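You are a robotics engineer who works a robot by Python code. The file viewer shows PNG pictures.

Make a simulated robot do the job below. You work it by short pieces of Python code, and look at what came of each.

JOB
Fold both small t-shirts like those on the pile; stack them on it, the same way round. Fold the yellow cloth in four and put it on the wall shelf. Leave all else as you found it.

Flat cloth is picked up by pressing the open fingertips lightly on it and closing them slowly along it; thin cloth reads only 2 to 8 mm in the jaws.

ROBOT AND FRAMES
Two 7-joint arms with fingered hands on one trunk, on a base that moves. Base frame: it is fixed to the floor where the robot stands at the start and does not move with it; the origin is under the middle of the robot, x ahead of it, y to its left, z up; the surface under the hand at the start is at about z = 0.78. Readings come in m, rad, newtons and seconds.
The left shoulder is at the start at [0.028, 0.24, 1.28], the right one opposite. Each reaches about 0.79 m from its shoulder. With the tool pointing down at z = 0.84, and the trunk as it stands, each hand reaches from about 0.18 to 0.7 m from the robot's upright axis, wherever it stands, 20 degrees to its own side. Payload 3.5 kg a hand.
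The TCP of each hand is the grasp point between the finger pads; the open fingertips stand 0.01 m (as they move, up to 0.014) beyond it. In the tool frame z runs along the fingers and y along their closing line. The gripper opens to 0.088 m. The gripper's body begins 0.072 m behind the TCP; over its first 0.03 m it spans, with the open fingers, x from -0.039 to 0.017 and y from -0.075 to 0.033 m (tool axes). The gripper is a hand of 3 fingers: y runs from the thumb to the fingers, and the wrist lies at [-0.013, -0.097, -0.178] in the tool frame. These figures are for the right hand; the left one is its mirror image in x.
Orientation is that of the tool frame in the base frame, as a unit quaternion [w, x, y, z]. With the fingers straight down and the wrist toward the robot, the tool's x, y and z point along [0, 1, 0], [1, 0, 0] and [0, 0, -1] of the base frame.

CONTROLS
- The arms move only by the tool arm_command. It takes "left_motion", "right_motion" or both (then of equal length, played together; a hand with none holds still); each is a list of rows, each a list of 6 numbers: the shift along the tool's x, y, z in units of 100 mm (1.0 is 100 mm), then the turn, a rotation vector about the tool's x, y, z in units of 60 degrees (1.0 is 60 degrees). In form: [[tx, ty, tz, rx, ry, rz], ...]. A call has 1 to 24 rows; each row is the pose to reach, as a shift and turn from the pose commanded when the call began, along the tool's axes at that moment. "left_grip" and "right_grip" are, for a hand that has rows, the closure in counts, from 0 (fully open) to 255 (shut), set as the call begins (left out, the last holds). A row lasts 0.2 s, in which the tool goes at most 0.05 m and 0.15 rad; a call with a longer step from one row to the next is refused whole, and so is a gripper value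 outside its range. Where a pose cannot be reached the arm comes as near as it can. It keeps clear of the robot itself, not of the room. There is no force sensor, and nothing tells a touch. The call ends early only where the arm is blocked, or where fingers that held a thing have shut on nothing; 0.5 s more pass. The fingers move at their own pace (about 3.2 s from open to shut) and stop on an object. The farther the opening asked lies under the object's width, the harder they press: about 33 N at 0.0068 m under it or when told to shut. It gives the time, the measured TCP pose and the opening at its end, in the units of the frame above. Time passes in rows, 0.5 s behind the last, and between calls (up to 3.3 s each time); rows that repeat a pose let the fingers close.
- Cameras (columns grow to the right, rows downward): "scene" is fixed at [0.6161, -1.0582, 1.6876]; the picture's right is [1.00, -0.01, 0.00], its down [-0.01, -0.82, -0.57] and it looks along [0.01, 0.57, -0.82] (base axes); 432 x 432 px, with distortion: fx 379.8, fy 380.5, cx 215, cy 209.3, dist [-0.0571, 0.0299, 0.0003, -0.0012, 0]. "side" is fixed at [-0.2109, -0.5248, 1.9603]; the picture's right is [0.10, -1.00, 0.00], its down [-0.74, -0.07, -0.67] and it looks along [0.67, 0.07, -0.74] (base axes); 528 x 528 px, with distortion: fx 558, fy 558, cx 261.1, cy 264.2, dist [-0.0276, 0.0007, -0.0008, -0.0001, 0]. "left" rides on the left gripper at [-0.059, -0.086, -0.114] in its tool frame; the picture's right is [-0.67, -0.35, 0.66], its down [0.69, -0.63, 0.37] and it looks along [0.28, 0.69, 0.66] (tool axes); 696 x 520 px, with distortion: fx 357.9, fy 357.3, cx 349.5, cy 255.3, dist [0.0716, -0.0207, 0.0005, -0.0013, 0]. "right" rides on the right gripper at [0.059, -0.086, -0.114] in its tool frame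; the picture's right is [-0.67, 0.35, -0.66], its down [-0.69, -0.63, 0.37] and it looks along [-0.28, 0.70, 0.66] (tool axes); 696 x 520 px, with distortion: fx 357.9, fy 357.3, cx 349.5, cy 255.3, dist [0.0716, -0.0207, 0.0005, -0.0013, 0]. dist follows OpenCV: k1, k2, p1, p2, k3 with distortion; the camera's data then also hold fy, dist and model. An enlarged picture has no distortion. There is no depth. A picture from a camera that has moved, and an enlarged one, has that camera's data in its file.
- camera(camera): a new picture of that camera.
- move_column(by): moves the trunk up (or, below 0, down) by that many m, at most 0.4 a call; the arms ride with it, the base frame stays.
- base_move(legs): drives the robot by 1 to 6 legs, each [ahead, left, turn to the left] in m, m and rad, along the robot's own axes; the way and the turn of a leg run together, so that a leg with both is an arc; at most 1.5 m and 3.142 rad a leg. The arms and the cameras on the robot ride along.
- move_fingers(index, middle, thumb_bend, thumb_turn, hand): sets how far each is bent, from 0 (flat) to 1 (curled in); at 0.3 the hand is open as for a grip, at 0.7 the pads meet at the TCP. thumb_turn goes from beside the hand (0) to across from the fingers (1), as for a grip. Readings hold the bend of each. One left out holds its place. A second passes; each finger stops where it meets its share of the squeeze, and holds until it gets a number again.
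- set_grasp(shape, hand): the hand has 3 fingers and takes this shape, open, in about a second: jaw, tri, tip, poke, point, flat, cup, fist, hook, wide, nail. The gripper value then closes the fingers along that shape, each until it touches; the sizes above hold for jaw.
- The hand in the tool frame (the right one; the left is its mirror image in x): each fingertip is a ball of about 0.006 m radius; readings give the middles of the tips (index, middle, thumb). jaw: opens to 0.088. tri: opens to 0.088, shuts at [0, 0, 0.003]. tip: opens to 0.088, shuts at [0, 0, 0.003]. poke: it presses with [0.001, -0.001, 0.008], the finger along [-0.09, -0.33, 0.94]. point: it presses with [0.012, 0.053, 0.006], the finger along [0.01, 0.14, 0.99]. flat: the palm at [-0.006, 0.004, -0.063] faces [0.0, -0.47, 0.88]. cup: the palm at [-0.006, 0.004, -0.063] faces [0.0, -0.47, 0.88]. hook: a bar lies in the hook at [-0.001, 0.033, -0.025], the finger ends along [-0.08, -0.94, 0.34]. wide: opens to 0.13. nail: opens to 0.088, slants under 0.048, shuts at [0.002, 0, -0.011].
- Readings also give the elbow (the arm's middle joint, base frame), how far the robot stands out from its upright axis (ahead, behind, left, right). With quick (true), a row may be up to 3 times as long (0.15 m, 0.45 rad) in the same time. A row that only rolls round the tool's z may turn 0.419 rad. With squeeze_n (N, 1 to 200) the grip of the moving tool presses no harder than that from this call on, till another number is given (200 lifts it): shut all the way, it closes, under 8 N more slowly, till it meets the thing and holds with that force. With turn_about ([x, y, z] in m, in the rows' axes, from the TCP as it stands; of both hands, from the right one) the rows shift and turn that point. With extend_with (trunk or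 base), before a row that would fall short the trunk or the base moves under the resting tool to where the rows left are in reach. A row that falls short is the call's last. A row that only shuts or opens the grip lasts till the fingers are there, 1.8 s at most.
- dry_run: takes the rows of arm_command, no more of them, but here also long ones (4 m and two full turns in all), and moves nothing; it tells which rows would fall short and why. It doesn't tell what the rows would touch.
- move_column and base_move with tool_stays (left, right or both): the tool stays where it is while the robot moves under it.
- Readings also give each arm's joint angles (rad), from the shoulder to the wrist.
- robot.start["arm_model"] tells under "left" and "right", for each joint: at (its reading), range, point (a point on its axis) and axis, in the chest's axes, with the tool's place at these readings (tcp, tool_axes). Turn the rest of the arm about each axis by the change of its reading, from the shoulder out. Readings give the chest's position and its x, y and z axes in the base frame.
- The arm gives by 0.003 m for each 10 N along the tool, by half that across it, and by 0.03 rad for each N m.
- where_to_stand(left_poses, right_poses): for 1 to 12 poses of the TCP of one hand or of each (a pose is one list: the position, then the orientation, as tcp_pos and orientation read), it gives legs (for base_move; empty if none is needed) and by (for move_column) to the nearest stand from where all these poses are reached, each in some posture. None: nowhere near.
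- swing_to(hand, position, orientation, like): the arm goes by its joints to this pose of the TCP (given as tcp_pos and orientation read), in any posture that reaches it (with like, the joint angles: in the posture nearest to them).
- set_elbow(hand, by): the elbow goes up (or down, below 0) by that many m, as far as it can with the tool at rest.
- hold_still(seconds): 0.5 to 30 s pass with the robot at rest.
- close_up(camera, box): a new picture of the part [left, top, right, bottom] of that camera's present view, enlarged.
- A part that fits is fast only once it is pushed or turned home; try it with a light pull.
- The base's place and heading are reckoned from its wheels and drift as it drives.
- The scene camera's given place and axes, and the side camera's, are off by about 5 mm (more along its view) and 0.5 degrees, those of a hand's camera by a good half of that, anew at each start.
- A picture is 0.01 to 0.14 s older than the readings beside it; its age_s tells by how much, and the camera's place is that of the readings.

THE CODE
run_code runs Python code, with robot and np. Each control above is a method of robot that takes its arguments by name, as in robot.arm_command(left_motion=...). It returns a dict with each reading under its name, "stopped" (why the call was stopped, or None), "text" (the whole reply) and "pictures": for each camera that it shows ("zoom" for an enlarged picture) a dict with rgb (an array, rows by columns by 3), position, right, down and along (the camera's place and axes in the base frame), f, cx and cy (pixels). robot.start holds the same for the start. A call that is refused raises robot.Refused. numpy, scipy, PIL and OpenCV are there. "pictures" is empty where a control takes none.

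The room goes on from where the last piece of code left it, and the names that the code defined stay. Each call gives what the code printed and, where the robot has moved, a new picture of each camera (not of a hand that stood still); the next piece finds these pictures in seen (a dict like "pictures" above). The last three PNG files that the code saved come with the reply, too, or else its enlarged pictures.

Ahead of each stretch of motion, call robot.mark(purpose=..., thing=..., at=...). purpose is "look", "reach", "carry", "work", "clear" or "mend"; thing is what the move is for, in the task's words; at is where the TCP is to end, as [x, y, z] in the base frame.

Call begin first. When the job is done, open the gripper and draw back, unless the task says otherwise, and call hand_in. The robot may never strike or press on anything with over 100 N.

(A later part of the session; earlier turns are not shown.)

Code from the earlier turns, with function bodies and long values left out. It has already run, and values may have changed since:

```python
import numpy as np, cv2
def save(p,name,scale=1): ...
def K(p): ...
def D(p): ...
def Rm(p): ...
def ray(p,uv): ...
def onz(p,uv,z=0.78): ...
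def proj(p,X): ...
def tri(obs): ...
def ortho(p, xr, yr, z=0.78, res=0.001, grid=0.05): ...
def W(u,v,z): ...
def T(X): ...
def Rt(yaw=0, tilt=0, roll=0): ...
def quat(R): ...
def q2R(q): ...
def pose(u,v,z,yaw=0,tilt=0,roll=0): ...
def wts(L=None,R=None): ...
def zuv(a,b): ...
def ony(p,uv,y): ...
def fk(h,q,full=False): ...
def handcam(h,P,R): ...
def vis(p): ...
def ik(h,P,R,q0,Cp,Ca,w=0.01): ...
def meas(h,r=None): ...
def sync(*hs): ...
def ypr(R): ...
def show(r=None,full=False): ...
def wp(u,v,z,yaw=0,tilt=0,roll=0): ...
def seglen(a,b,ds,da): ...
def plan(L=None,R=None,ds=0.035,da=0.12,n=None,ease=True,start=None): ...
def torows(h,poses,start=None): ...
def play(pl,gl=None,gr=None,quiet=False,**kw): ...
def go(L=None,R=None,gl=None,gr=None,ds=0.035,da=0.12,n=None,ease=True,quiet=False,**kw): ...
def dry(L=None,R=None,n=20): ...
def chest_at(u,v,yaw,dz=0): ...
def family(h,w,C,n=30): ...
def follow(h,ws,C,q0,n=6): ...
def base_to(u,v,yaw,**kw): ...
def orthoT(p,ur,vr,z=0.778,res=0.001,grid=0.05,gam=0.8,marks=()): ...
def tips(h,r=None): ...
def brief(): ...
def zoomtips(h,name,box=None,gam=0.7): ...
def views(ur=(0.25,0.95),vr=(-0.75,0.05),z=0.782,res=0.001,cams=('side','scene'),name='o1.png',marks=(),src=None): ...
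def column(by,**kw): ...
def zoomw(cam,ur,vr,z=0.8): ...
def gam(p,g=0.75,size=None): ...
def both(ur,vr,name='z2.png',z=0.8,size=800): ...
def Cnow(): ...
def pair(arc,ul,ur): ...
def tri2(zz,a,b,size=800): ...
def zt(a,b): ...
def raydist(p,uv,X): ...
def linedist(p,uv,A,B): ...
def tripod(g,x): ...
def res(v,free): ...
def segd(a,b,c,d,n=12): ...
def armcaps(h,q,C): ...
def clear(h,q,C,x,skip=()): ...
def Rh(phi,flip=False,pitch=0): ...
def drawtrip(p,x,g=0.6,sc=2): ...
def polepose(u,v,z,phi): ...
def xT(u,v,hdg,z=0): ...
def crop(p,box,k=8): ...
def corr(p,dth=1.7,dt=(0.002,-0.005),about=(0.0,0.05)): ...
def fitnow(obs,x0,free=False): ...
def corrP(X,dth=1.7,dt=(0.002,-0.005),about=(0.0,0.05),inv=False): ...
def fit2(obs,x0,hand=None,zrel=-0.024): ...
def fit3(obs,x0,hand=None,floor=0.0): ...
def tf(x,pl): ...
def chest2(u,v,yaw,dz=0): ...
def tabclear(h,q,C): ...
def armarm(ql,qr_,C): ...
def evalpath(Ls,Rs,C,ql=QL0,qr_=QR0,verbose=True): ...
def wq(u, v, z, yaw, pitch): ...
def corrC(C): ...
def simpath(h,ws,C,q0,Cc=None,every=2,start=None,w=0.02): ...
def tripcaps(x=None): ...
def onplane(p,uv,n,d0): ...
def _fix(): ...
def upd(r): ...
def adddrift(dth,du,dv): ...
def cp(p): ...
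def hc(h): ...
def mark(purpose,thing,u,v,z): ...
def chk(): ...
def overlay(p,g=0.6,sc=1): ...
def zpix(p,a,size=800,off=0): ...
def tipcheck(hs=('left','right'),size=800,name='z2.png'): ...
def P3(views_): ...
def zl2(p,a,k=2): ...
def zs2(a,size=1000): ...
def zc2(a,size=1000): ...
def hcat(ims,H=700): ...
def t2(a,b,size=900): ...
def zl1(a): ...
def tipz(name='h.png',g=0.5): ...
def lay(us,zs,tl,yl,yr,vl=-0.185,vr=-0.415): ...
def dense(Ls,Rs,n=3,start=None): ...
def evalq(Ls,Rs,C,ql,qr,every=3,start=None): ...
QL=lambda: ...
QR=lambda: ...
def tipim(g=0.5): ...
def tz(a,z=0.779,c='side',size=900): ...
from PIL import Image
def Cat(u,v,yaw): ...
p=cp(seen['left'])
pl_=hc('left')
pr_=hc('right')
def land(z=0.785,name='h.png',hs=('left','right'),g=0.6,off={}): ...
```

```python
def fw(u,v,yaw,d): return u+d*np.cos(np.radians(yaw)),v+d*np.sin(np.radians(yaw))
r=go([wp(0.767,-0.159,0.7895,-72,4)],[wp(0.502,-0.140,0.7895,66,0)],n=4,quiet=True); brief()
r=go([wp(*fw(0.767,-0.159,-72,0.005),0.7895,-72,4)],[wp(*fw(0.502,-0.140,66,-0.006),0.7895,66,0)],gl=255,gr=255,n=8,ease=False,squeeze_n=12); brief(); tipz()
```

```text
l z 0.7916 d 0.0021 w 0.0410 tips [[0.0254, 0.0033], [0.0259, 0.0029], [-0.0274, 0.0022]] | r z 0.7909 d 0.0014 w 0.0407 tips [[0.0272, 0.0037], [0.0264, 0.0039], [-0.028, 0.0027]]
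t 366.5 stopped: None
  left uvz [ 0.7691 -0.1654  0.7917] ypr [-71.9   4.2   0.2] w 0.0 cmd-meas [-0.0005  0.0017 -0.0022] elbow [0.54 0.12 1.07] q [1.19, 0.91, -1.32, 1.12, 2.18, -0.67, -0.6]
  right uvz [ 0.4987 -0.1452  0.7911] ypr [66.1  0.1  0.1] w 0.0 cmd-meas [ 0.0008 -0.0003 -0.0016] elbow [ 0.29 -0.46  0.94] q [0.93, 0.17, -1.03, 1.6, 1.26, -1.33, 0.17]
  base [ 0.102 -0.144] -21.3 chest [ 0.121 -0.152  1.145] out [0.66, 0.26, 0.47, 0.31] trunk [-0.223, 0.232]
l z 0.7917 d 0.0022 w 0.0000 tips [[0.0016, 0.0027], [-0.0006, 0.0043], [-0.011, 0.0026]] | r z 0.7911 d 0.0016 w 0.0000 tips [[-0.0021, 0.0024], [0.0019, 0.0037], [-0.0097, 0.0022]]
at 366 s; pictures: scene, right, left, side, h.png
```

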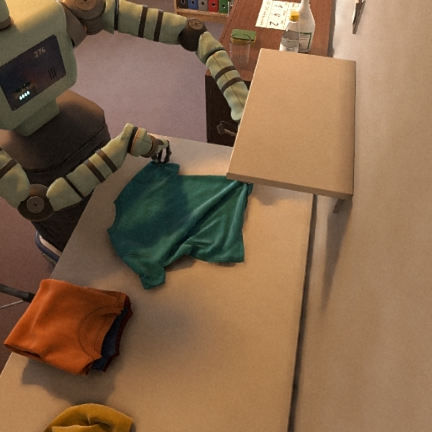

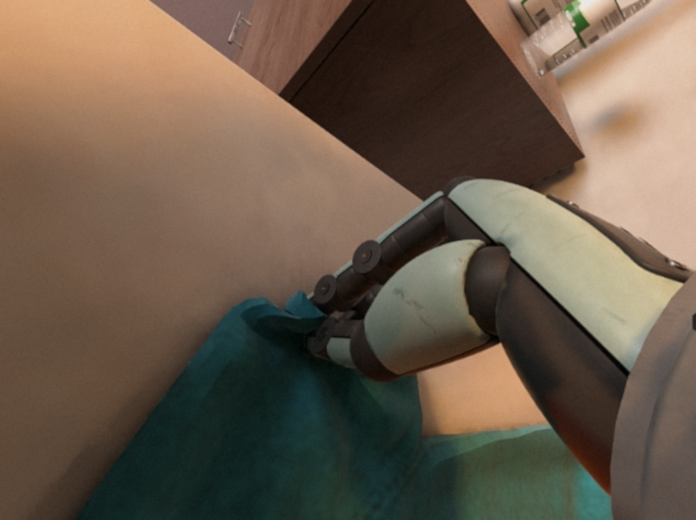

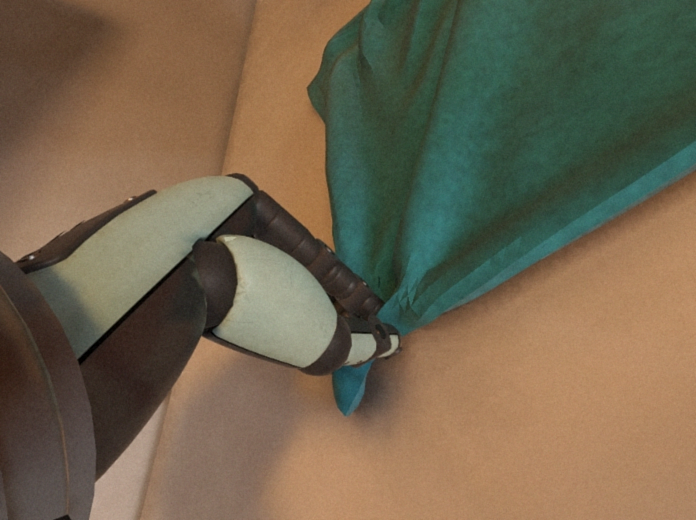

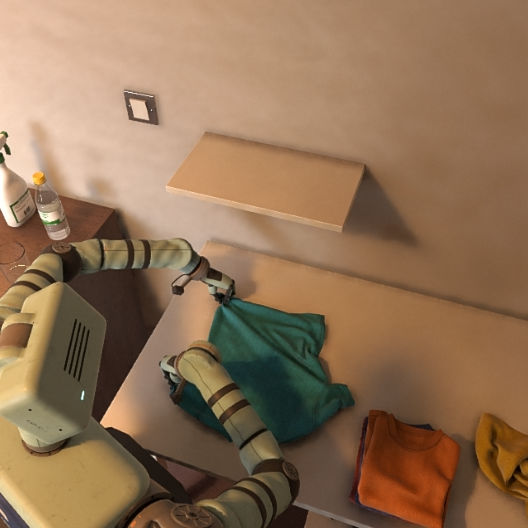

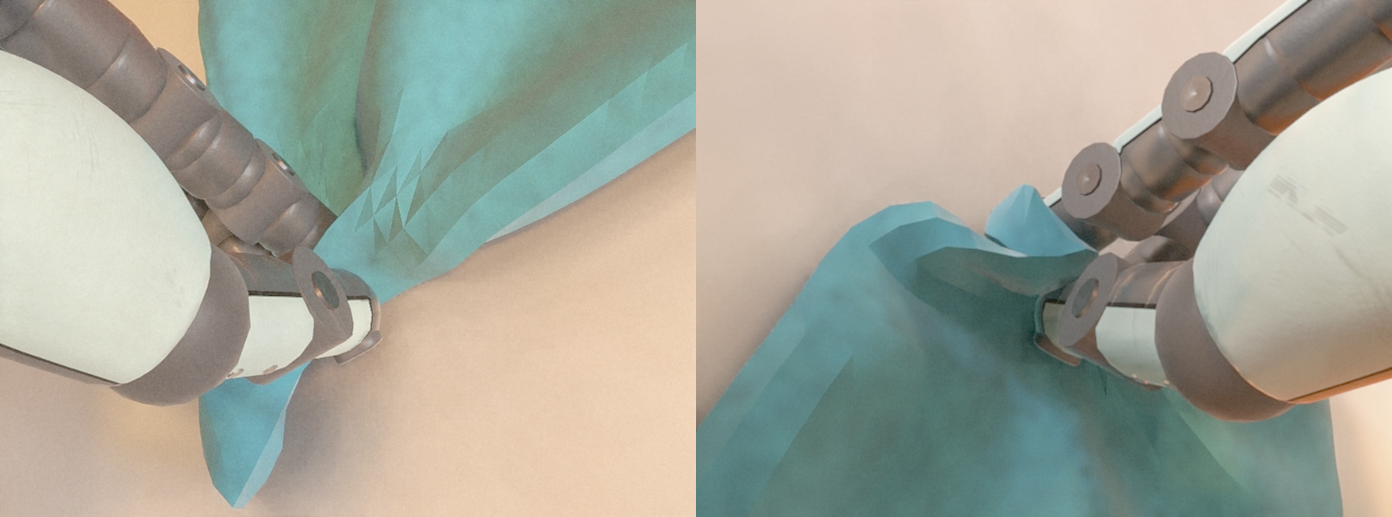

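```python
mark('work','green t-shirt',0.517,-0.034,0.805)
r=go([wp(0.772,-0.155,0.802,-73,6),wp(0.777,-0.115,0.803,-80,8)],[wp(0.503,-0.115,0.805,64,2),wp(0.517,-0.032,0.806,60,4)],ds=0.02); brief(); chk()
src=views((0.28,0.92),(-0.65,0.05),res=0.0008)
```

```text
t 368.3 stopped: None
  left uvz [ 0.7773 -0.1179  0.8032] ypr [-80.    8.1  -0. ] w 0.0 cmd-meas [-0.0003  0.0029 -0.0002] elbow [0.53 0.14 1.06] q [1.07, 0.96, -1.1, 1.03, 2.4, -0.92, -0.92]
  right uvz [ 0.5171 -0.0332  0.8051] ypr [59.9  4.1  0.1] w 0.0 cmd-meas [-0.0001  0.0012  0.0009] elbow [ 0.33 -0.38  0.96] q [1.08, -0.09, -1.16, 1.35, 1.07, -1.14, 0.39]
  base [ 0.102 -0.144] -21.3 chest [ 0.122 -0.151  1.146] out [0.64, 0.26, 0.49, 0.31] trunk [-0.223, 0.232]
l z 0.8032 d 0.0002 w 0.0000 tips [[0.0016, 0.0027], [-0.0006, 0.0043], [-0.011, 0.0026]] | r z 0.8051 d -0.0009 w 0.0000 tips [[-0.0021, 0.0024], [0.0007, 0.0035], [-0.0098, 0.0026]]
trip R (np.float64(0.136), 'upper5') L (np.float64(0.592), 'upper5') tab 0.099 0.108 aa (np.float64(0.10718356523394791), 'fore/palm')
at 368 s; pictures: scene, right, left, side, o1.png
```

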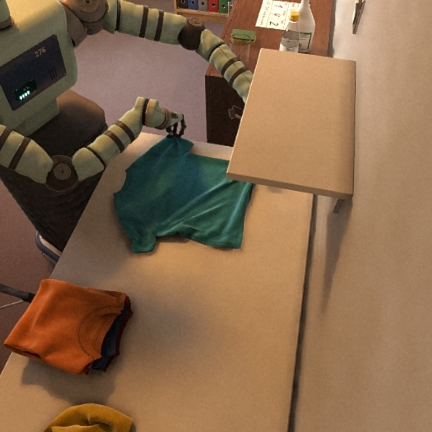

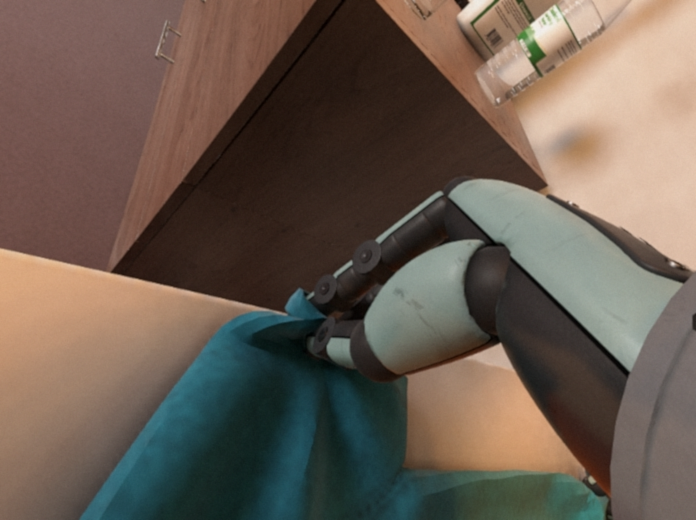

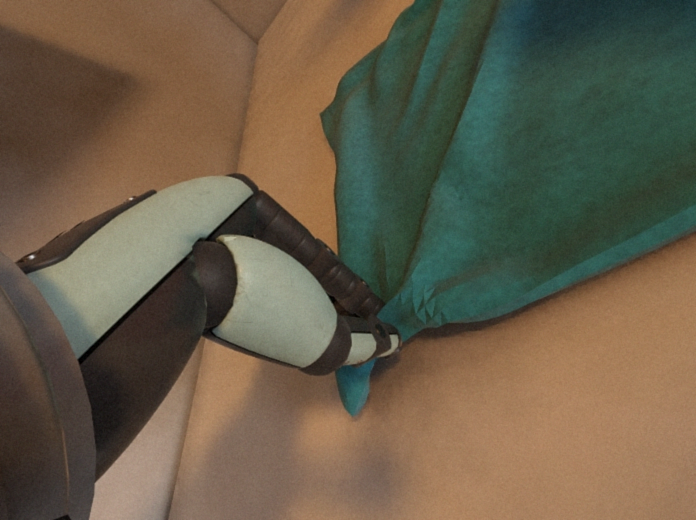

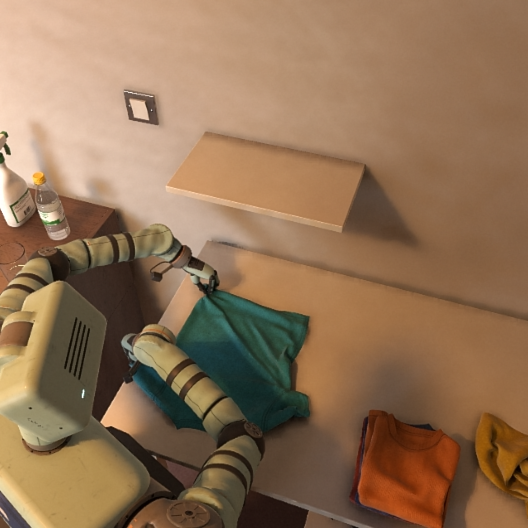

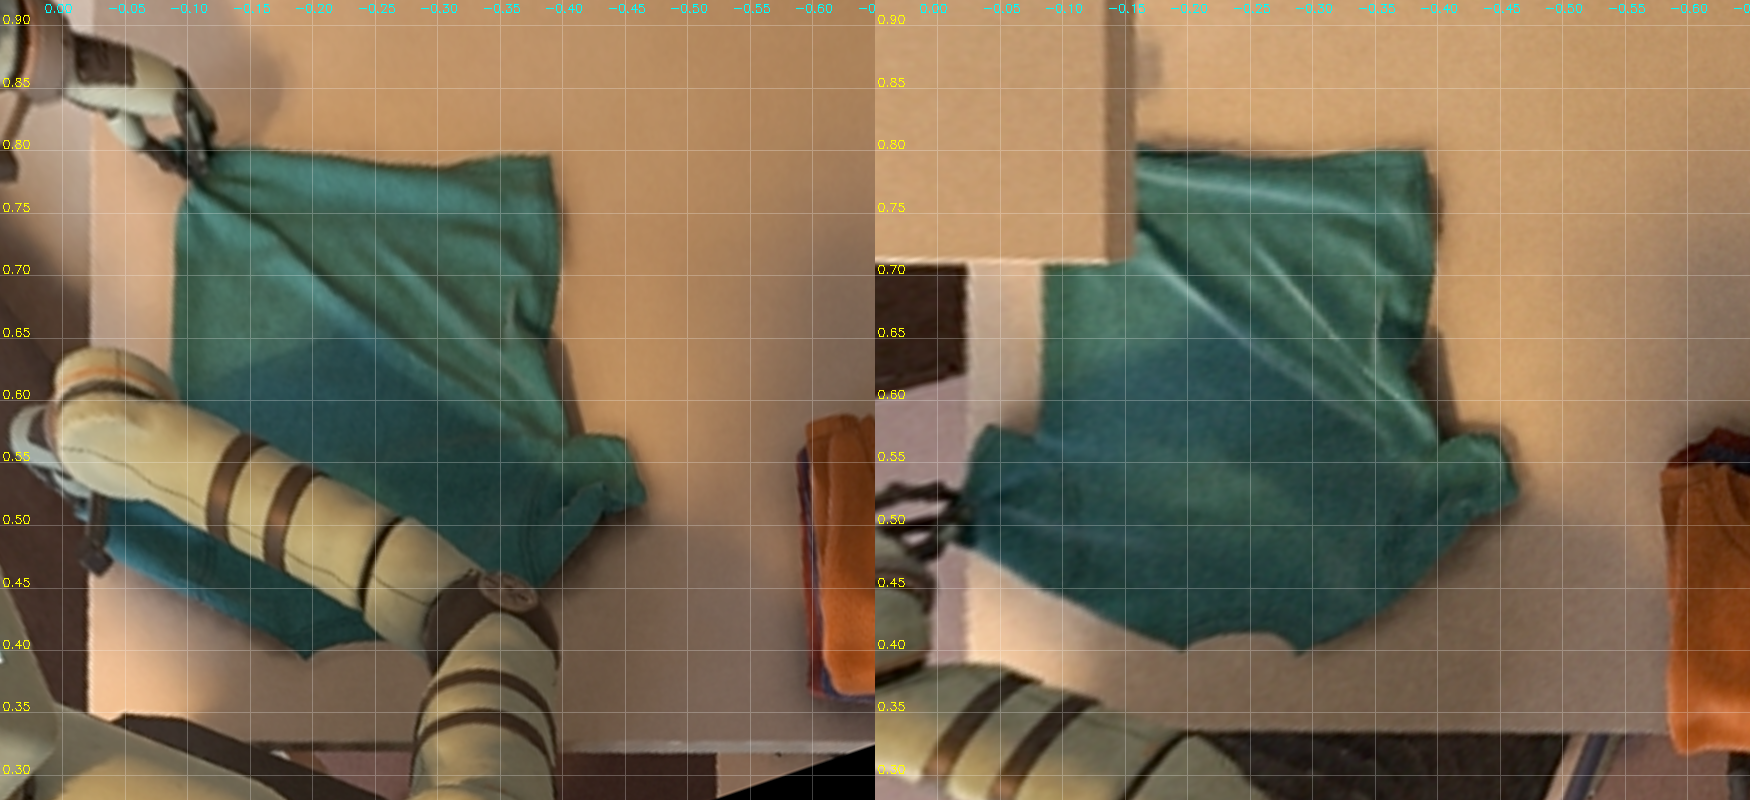

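```python
mark('work','green t-shirt',0.517,-0.282,0.815)
Ls=[wp(0.777,-0.128,0.826,-80,6),wp(0.777,-0.160,0.840,-80,4),wp(0.778,-0.190,0.830,-80,2),wp(0.779,-0.204,0.812,-80,0)]
Rs=[wp(0.516,-0.068,0.866,64,6),wp(0.516,-0.160,0.903,72,12),wp(0.516,-0.250,0.866,80,18),wp(0.516,-0.283,0.816,84,22)]
ql,qr=evalq(Ls,Rs,Cnow(),QL(),QR())
r=go(Ls,Rs,ds=0.03); brief(); chk()
src=views((0.28,0.92),(-0.65,0.05),res=0.0008)
```

```text
L [ 0.78 -0.13  0.83] e0.000 [ 1.2  1.  -1.2  1.1  2.3 -0.9 -0.8] el [0.54 0.14 1.08] tab 0.08 | R [ 0.52 -0.08  0.87] e0.000 [ 1.1  0.1 -1.1  1.6  1.3 -1.2  0.3] el [ 0.34 -0.44  0.98] trip 0.14 tab 0.14 | aa 0.117 fore/palm
 L [ 0.78 -0.16  0.84] e0.000 [ 1.2  0.9 -1.2  1.1  2.3 -0.9 -0.7] el [0.55 0.12 1.09] tab 0.06 | R [ 0.52 -0.15  0.9 ] e0.000 [ 1.1  0.3 -0.9  1.7  1.5 -1.2  0.1] el [ 0.32 -0.51  0.99] trip 0.14 tab 0.09 | aa 0.142 cam/fing
 L [ 0.78 -0.18  0.83] e0.000 [ 1.3  0.8 -1.3  1.   2.3 -0.9 -0.7] el [0.56 0.09 1.08] tab 0.05 | R [ 0.52 -0.23  0.87] e0.000 [ 0.9  0.5 -0.8  1.7  1.8 -1.2 -0.4] el [ 0.27 -0.55  0.97] trip 0.14 tab 0.07 | aa 0.170 cam/fing
 L [ 0.78 -0.2   0.81] e0.000 [ 1.3  0.7 -1.3  0.9  2.3 -0.9 -0.7] el [0.56 0.06 1.07] tab 0.07 | R [ 0.52 -0.28  0.82] e0.000 [ 0.8  0.5 -0.7  1.5  2.1 -1.4 -0.8] el [ 0.25 -0.55  0.94] trip 0.13 tab 0.06 | aa 0.195 fing/fing
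t 371.8 stopped: None
  left uvz [ 0.7795 -0.2069  0.8119] ypr [-80.1   0.3   0.2] w 0.0 cmd-meas [-0.0005  0.0029  0.0001] elbow [0.55 0.06 1.08] q [1.29, 0.75, -1.3, 0.88, 2.27, -0.93, -0.67]
  right uvz [ 0.5154 -0.2847  0.8159] ypr [83.8 22.  -0.2] w 0.0 cmd-meas [0.0006 0.0017 0.0001] elbow [ 0.25 -0.56  0.95] q [0.84, 0.51, -0.8, 1.49, 2.11, -1.29, -0.82]
  base [ 0.102 -0.144] -21.3 chest [ 0.123 -0.153  1.145] out [0.68, 0.26, 0.42, 0.41] trunk [-0.223, 0.232]
l z 0.8119 d -0.0001 w 0.0000 tips [[0.0016, 0.0027], [-0.0006, 0.0043], [-0.011, 0.0026]] | r z 0.8159 d -0.0001 w 0.0000 tips [[-0.0021, 0.0024], [0.0013, 0.0039], [-0.0087, 0.0018]]
trip R (np.float64(0.134), 'upper5') L (np.float64(0.59), 'upper5') tab 0.068 0.054 aa (np.float64(0.19558016105325726), 'fing/fing')
at 372 s; pictures: scene, right, left, side, o1.png
```

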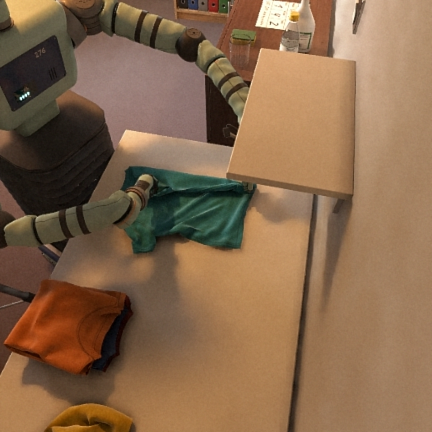

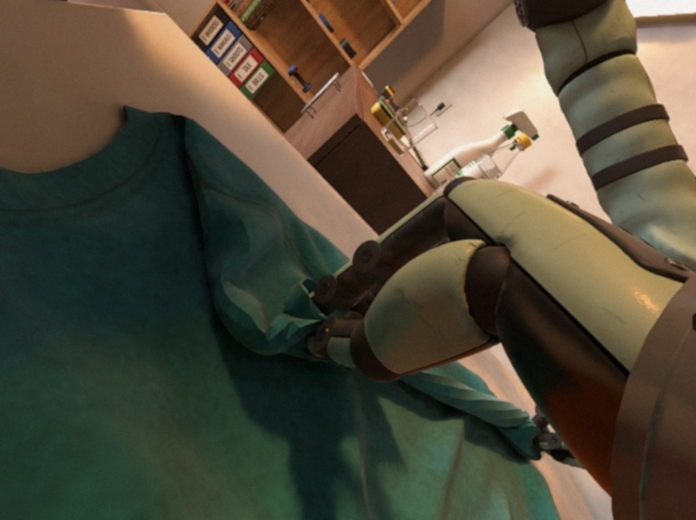

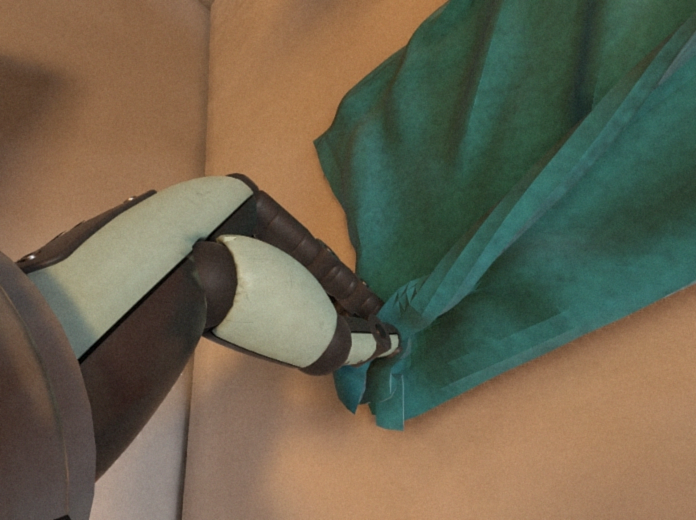

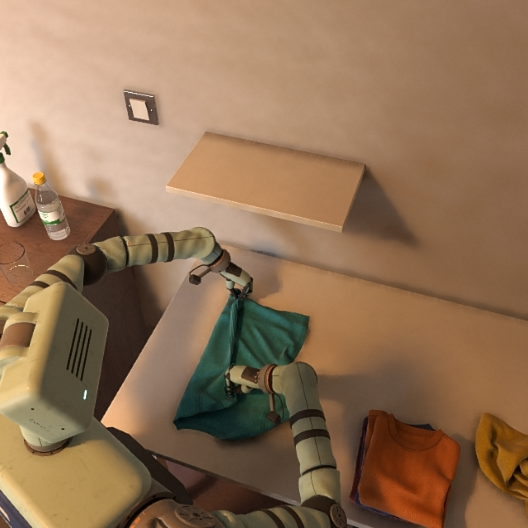

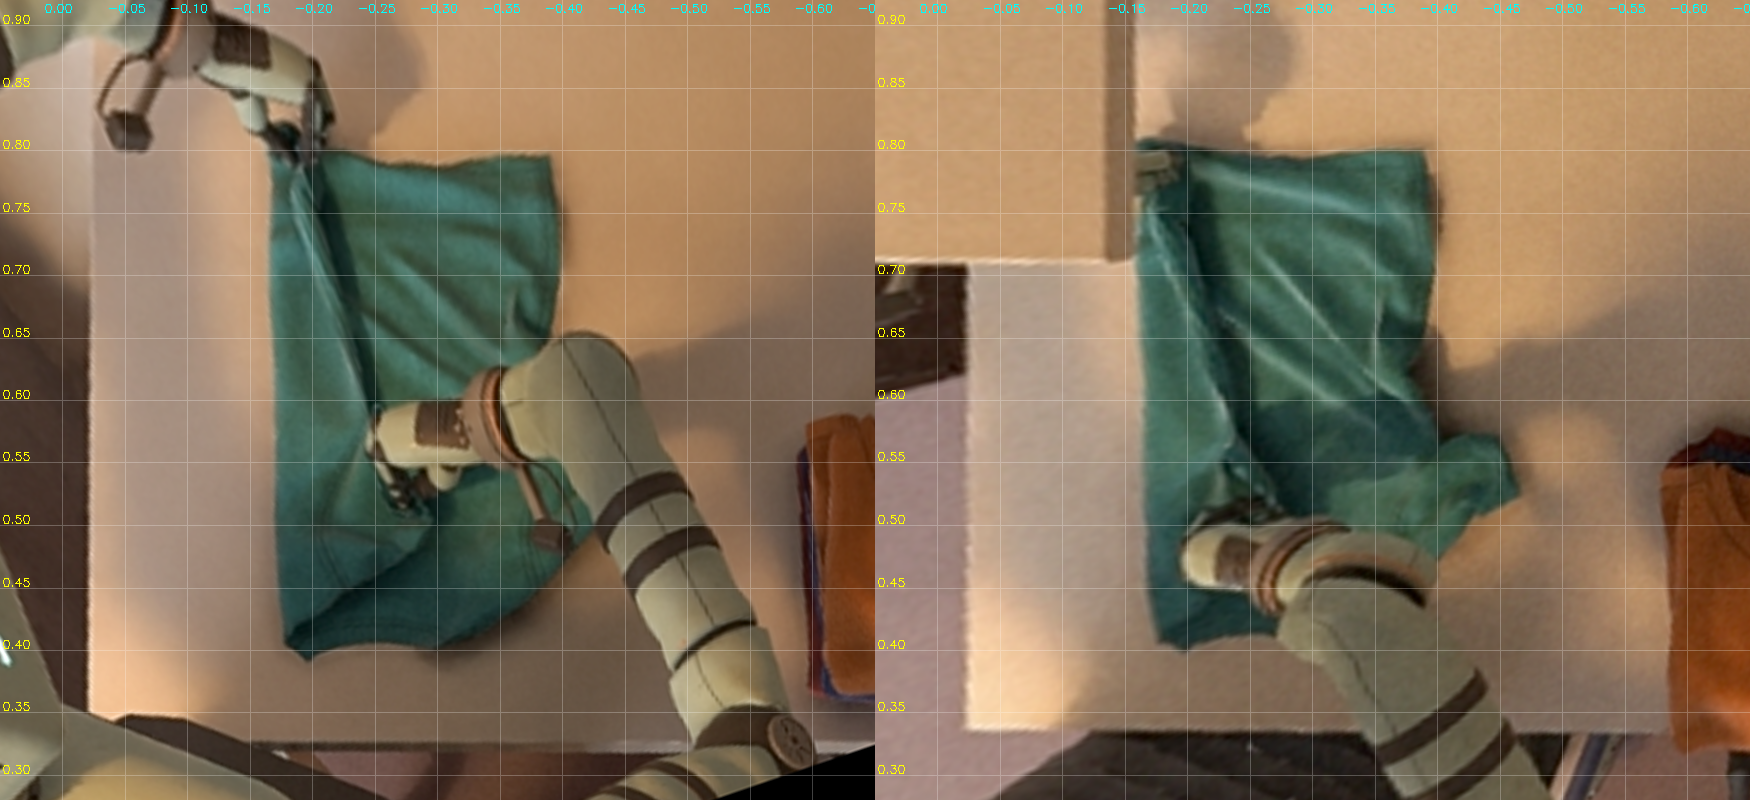

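```python
zz=both((0.38,0.84),(-0.36,-0.12),z=0.79,size=950)
```

```text
at 372 s; pictures: z2.png
```

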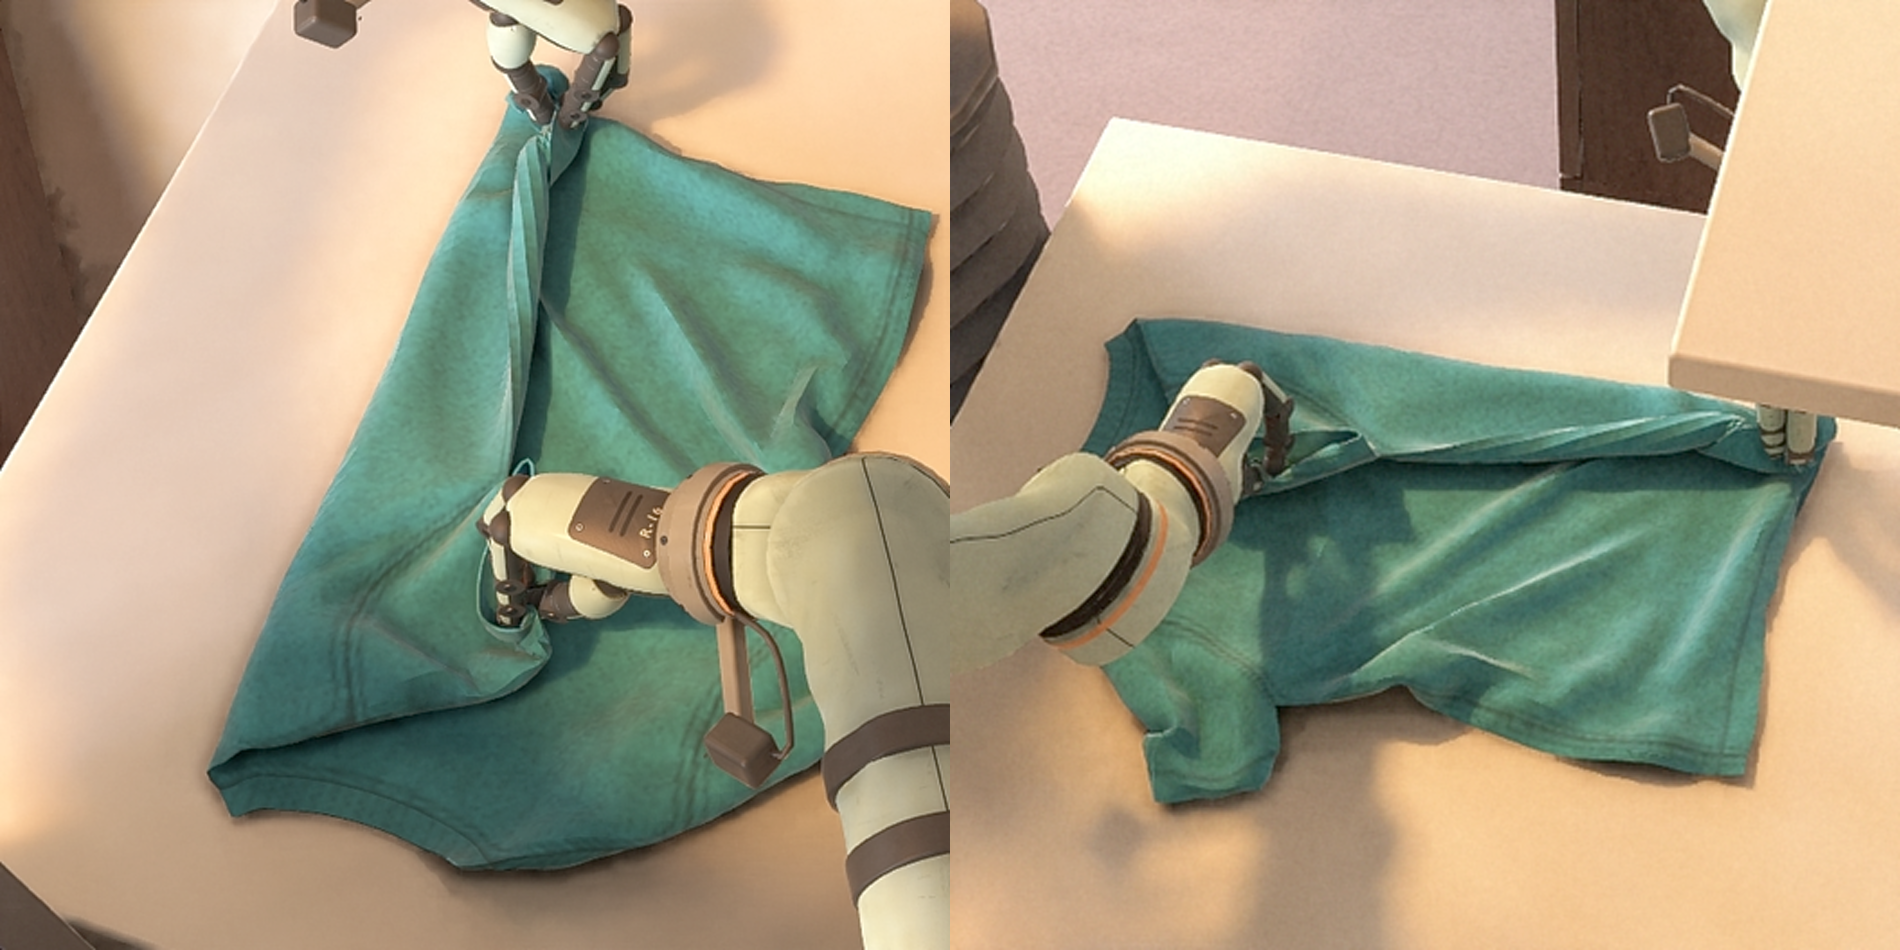

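```python
mark('work','green t-shirt',0.516,-0.30,0.805)
r=go([wp(0.779,-0.200,0.807,-80,-8)],[wp(0.514,-0.268,0.807,84,26)],n=3,quiet=True)
mark('clear','green t-shirt',0.516,-0.32,0.86)
r=go([wp(0.779,-0.212,0.806,-80,-6),wp(0.779,-0.228,0.806,-80,-4),wp(0.779,-0.246,0.807,-80,-3)],[wp(0.514,-0.282,0.807,84,18),wp(0.514,-0.298,0.806,84,10),wp(0.514,-0.318,0.806,84,6)],gl=160,gr=160,n=7,ease=False); brief()
zz=both((0.38,0.84),(-0.36,-0.12),z=0.79,size=950)
```

```text
t 375.2 stopped: None
  left uvz [ 0.7801 -0.2493  0.8062] ypr [-80.   -2.9   0.1] w 0.0324 cmd-meas [-0.0011  0.0033  0.0008] elbow [0.55 0.   1.07] q [1.36, 0.56, -1.3, 0.66, 2.25, -1.0, -0.63]
  right uvz [ 0.513  -0.3196  0.8054] ypr [83.9  6.3 -0. ] w 0.0328 cmd-meas [0.001  0.0016 0.0006] elbow [ 0.26 -0.58  0.98] q [0.95, 0.58, -0.92, 1.55, 1.97, -1.35, -0.61]
  base [ 0.102 -0.144] -21.3 chest [ 0.123 -0.153  1.145] out [0.71, 0.26, 0.36, 0.42] trunk [-0.223, 0.232]
l z 0.8062 d -0.0008 w 0.0324 tips [[0.0223, 0.003], [0.0222, 0.0039], [-0.0231, 0.0023]] | r z 0.8054 d -0.0006 w 0.0328 tips [[0.0222, 0.0033], [0.0223, 0.0035], [-0.0239, 0.0023]]
at 375 s; pictures: scene, right, left, side, z2.png
```

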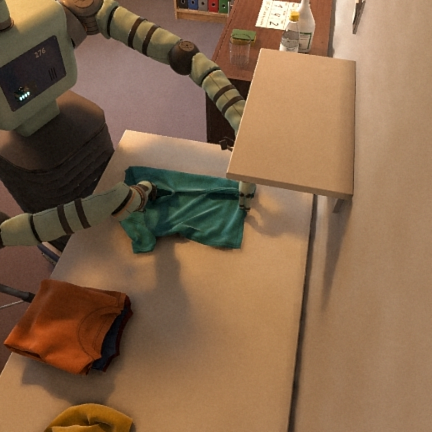

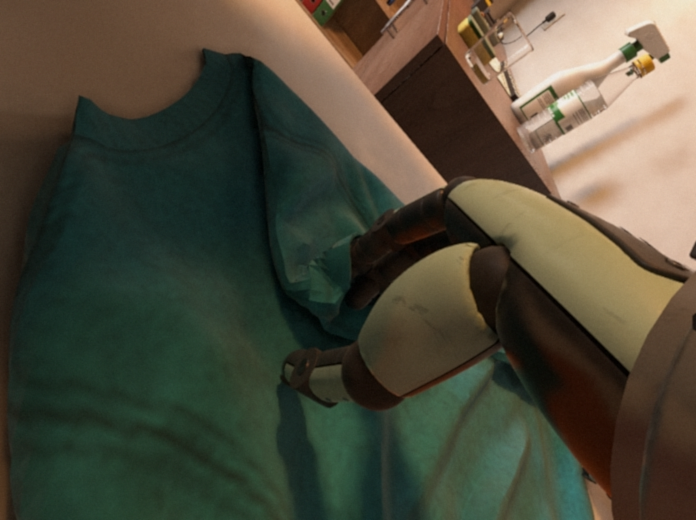

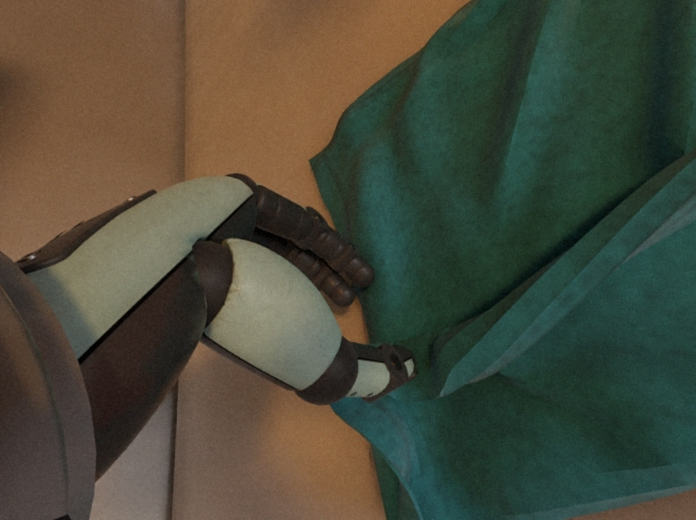

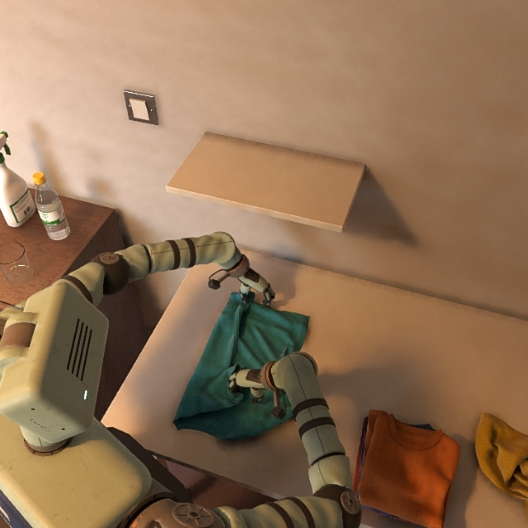

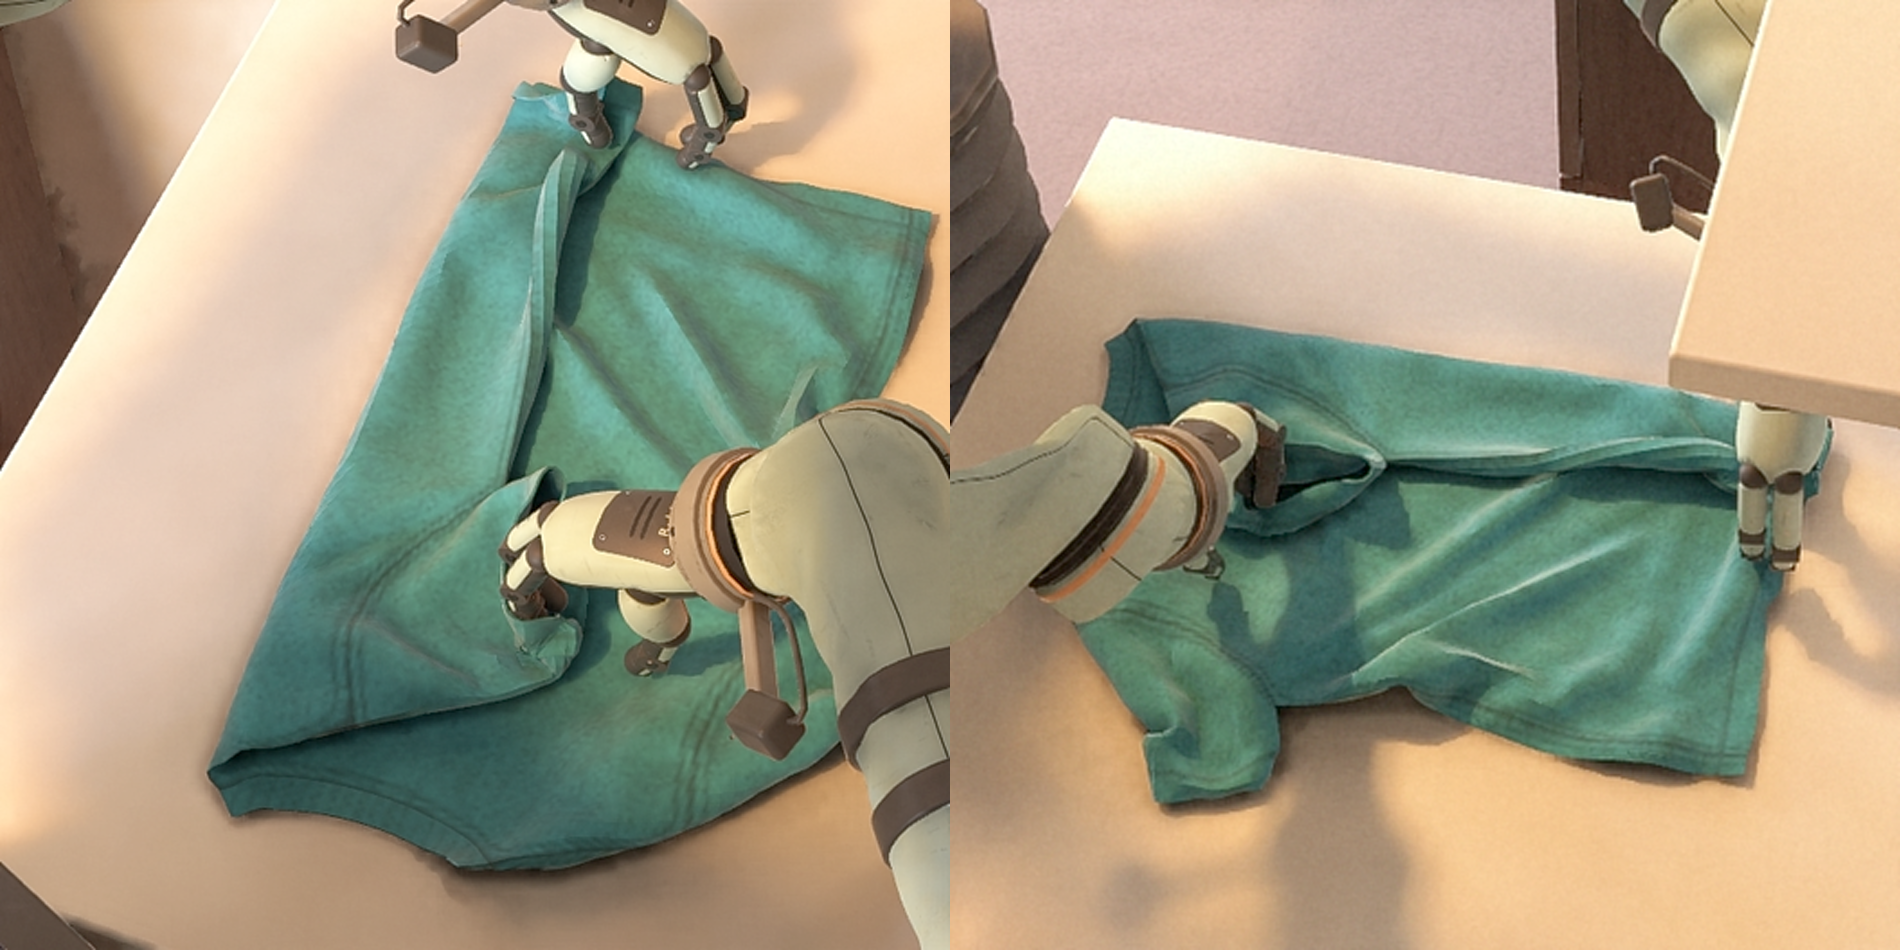

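```python
mark('clear','green t-shirt',0.518,-0.36,0.86)
r=go([wp(0.779,-0.255,0.822,-78,2),wp(0.776,-0.29,0.85,-70,12)],[wp(0.518,-0.328,0.826,84,4),wp(0.52,-0.365,0.86,78,2)],ds=0.02); brief(); chk()
src=views((0.28,0.92),(-0.65,0.05),res=0.0008)
```

```text
t 376.5 stopped: None
  left uvz [ 0.7763 -0.2932  0.8501] ypr [-70.2  12.2   0.1] w 0.0324 cmd-meas [-0.0003  0.0032 -0.0001] elbow [0.56 0.04 1.09] q [1.36, 0.71, -1.37, 1.01, 2.12, -0.56, -0.45]
  right uvz [ 0.5194 -0.3659  0.8598] ypr [77.9  2.2  0.1] w 0.0324 cmd-meas [0.0006 0.0009 0.0002] elbow [ 0.26 -0.61  1.02] q [1.04, 0.73, -0.89, 1.65, 2.02, -1.39, -0.44]
  base [ 0.102 -0.144] -21.3 chest [ 0.123 -0.154  1.146] out [0.72, 0.26, 0.41, 0.45] trunk [-0.223, 0.232]
l z 0.8501 d 0.0001 w 0.0324 tips [[0.0223, 0.003], [0.0222, 0.0039], [-0.0231, 0.0023]] | r z 0.8598 d -0.0002 w 0.0324 tips [[0.0222, 0.0033], [0.0223, 0.0035], [-0.0239, 0.0023]]
trip R (np.float64(0.135), 'upper5') L (np.float64(0.589), 'upper5') tab 0.064 0.100 aa (np.float64(0.1584601225571574), 'cam/palm')
at 377 s; pictures: scene, right, left, side, o1.png
```

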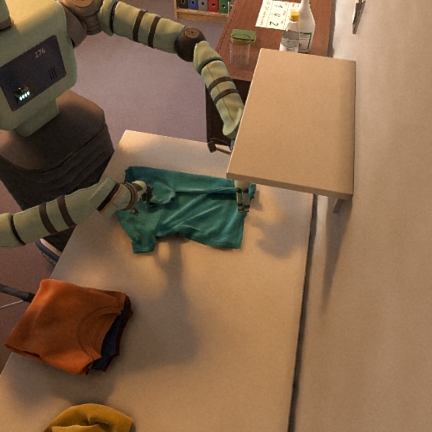

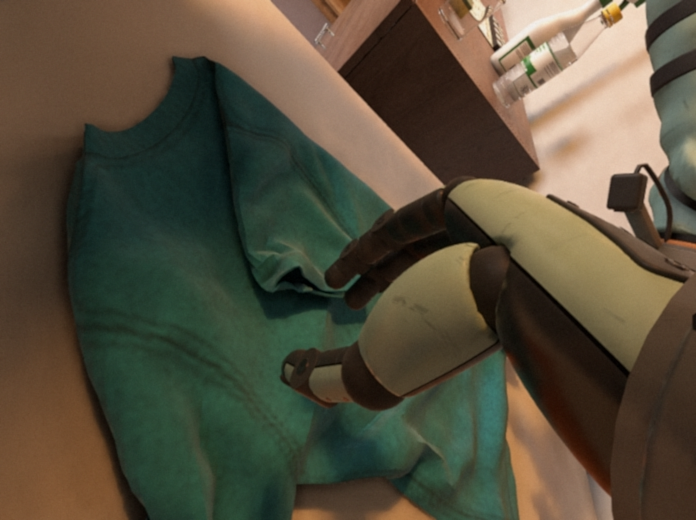

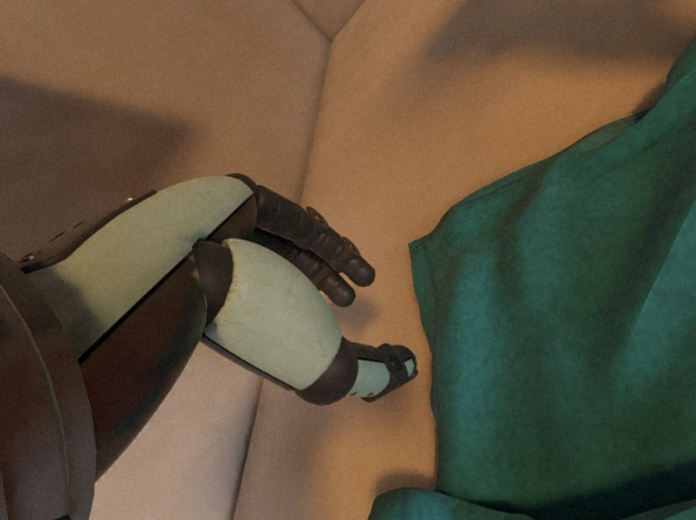

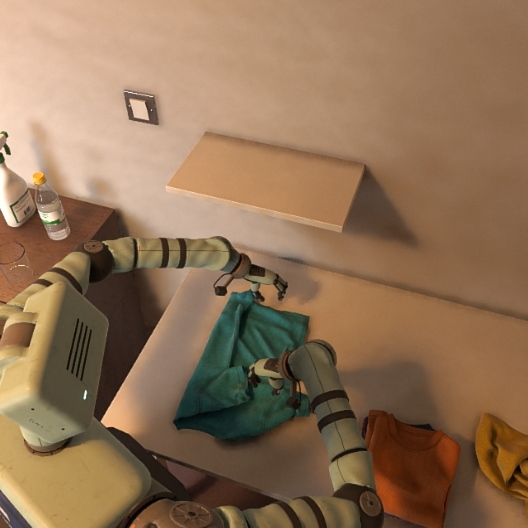

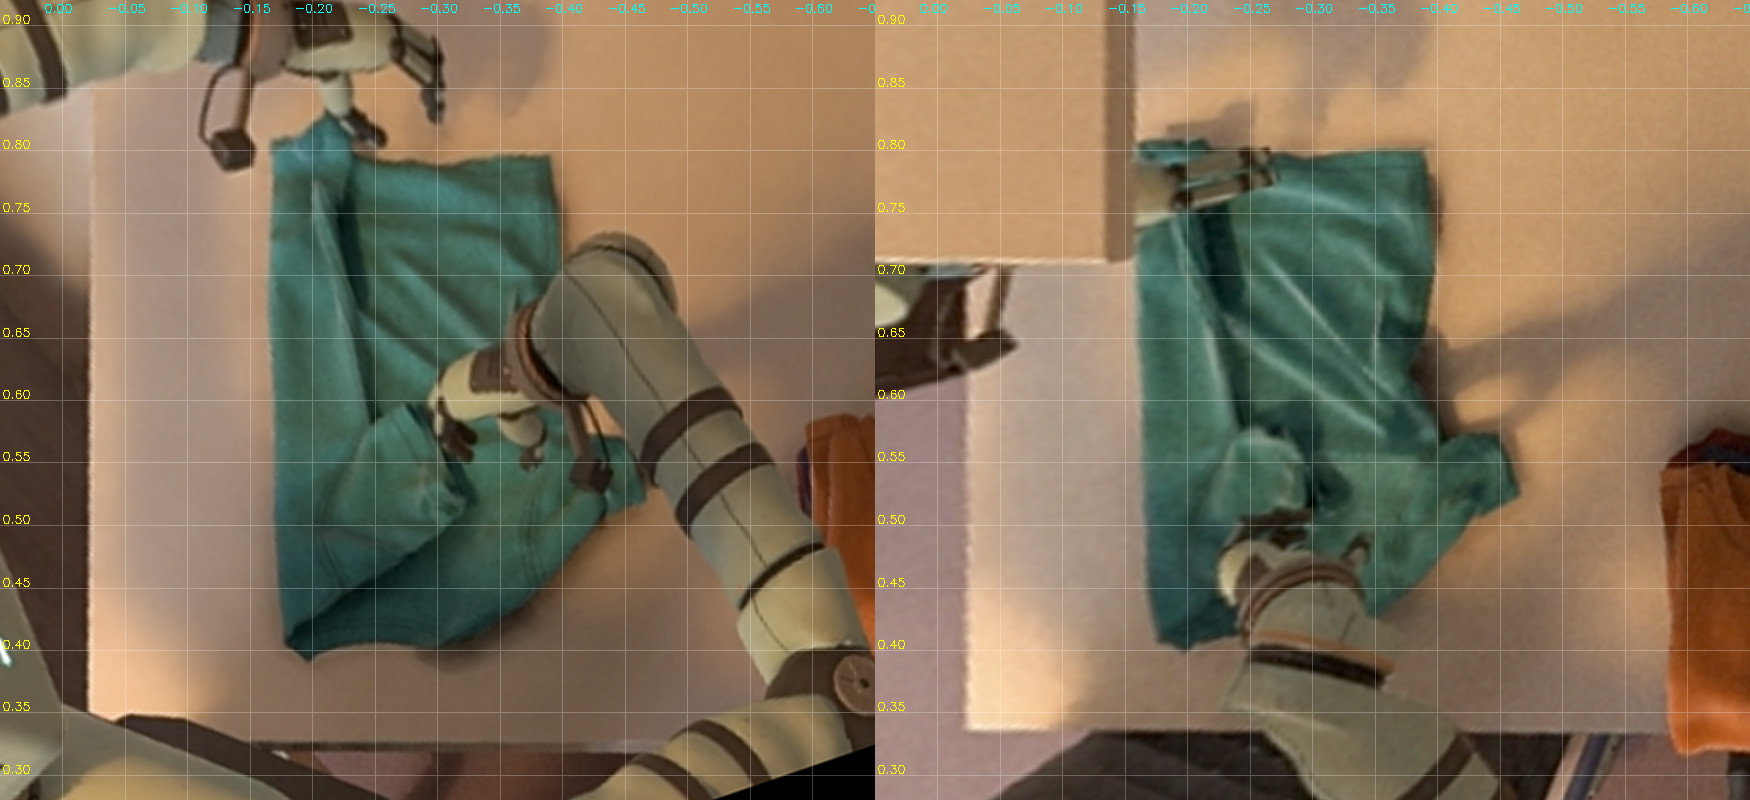

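```python
pl_=hc('left'); 
for q in [(409,244),(440,222),(470,195),(560,155),(420,310),(436,420)]: print('L',q,T(onz(pl_,q,0.785)).round(3))
for C_,nm in [(Cnow(),'now'),(Cat(0.10,-0.155,-26),'-26'),(Cat(0.10,-0.16,-30),'-30')]:
    for w in [wp(0.777,-0.39,0.79,-62,2),wp(0.777,-0.39,0.79,-50,4),wp(0.777,-0.39,0.79,-50,10),wp(0.795,-0.39,0.80,-55,12)]:
        q,e,pp=ik('left',*w,QL(),*C_); print(nm,T(w[0]).round(3),ypr(w[1]).round(0),'e%.4f'%e,q.round(2))
```

```text
L (409, 244) [ 0.793 -0.397  0.785]
L (440, 222) [ 0.766 -0.4    0.785]
L (470, 195) [ 0.741 -0.408  0.785]
L (560, 155) [ 0.687 -0.395  0.785]
L (420, 310) [ 0.79  -0.338  0.785]
L (436, 420) [ 0.789 -0.274  0.785]
now [ 0.777 -0.39   0.79 ] [-62.   2.  -0.] e0.0185 [ 1.46  0.11 -1.54  0.2   2.27 -0.65 -0.43]
now [ 0.777 -0.39   0.79 ] [-50.   4.   0.] e0.0078 [ 1.46  0.08 -1.57  0.2   2.04 -0.57 -0.07]
now [ 0.777 -0.39   0.79 ] [-50.  10.  -0.] e0.0000 [ 1.44  0.17 -1.63  0.38  1.93 -0.4   0.03]
now [ 0.795 -0.39   0.8  ] [-55.  12.  -0.] e0.0074 [ 1.43  0.12 -1.5   0.2   2.27 -0.46 -0.49]
-26 [ 0.777 -0.39   0.79 ] [-62.   2.  -0.] e0.0000 [ 1.41  0.27 -1.42  0.32  2.14 -0.7  -0.35]
-26 [ 0.777 -0.39   0.79 ] [-50.   4.   0.] e0.0000 [ 1.48  0.39 -1.76  0.65  1.83 -0.46  0.33]
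-26 [ 0.777 -0.39   0.79 ] [-50.  10.  -0.] e0.0000 [ 1.41  0.47 -1.61  0.8   1.34 -0.39  0.63]
-26 [ 0.795 -0.39   0.8  ] [-55.  12.  -0.] e0.0000 [ 1.43  0.44 -1.66  0.65  1.94 -0.31 -0.03]
-30 [ 0.777 -0.39   0.79 ] [-62.   2.  -0.] e0.0000 [ 1.41  0.54 -1.59  0.72  2.01 -0.56 -0.09]
-30 [ 0.777 -0.39   0.79 ] [-50.   4.   0.] e0.0000 [ 1.45  0.58 -1.71  0.88  1.52 -0.46  0.62]
-30 [ 0.777 -0.39   0.79 ] [-50.  10.  -0.] e0.0000 [ 1.22  0.61 -1.24  0.98  1.07 -0.58  0.69]
-30 [ 0.795 -0.39   0.8  ] [-55.  12.  -0.] e0.0000 [ 1.56  0.58 -2.07  0.87  2.07 -0.08  0.09]
at 377 s; pictures: none, as the robot has not moved
```

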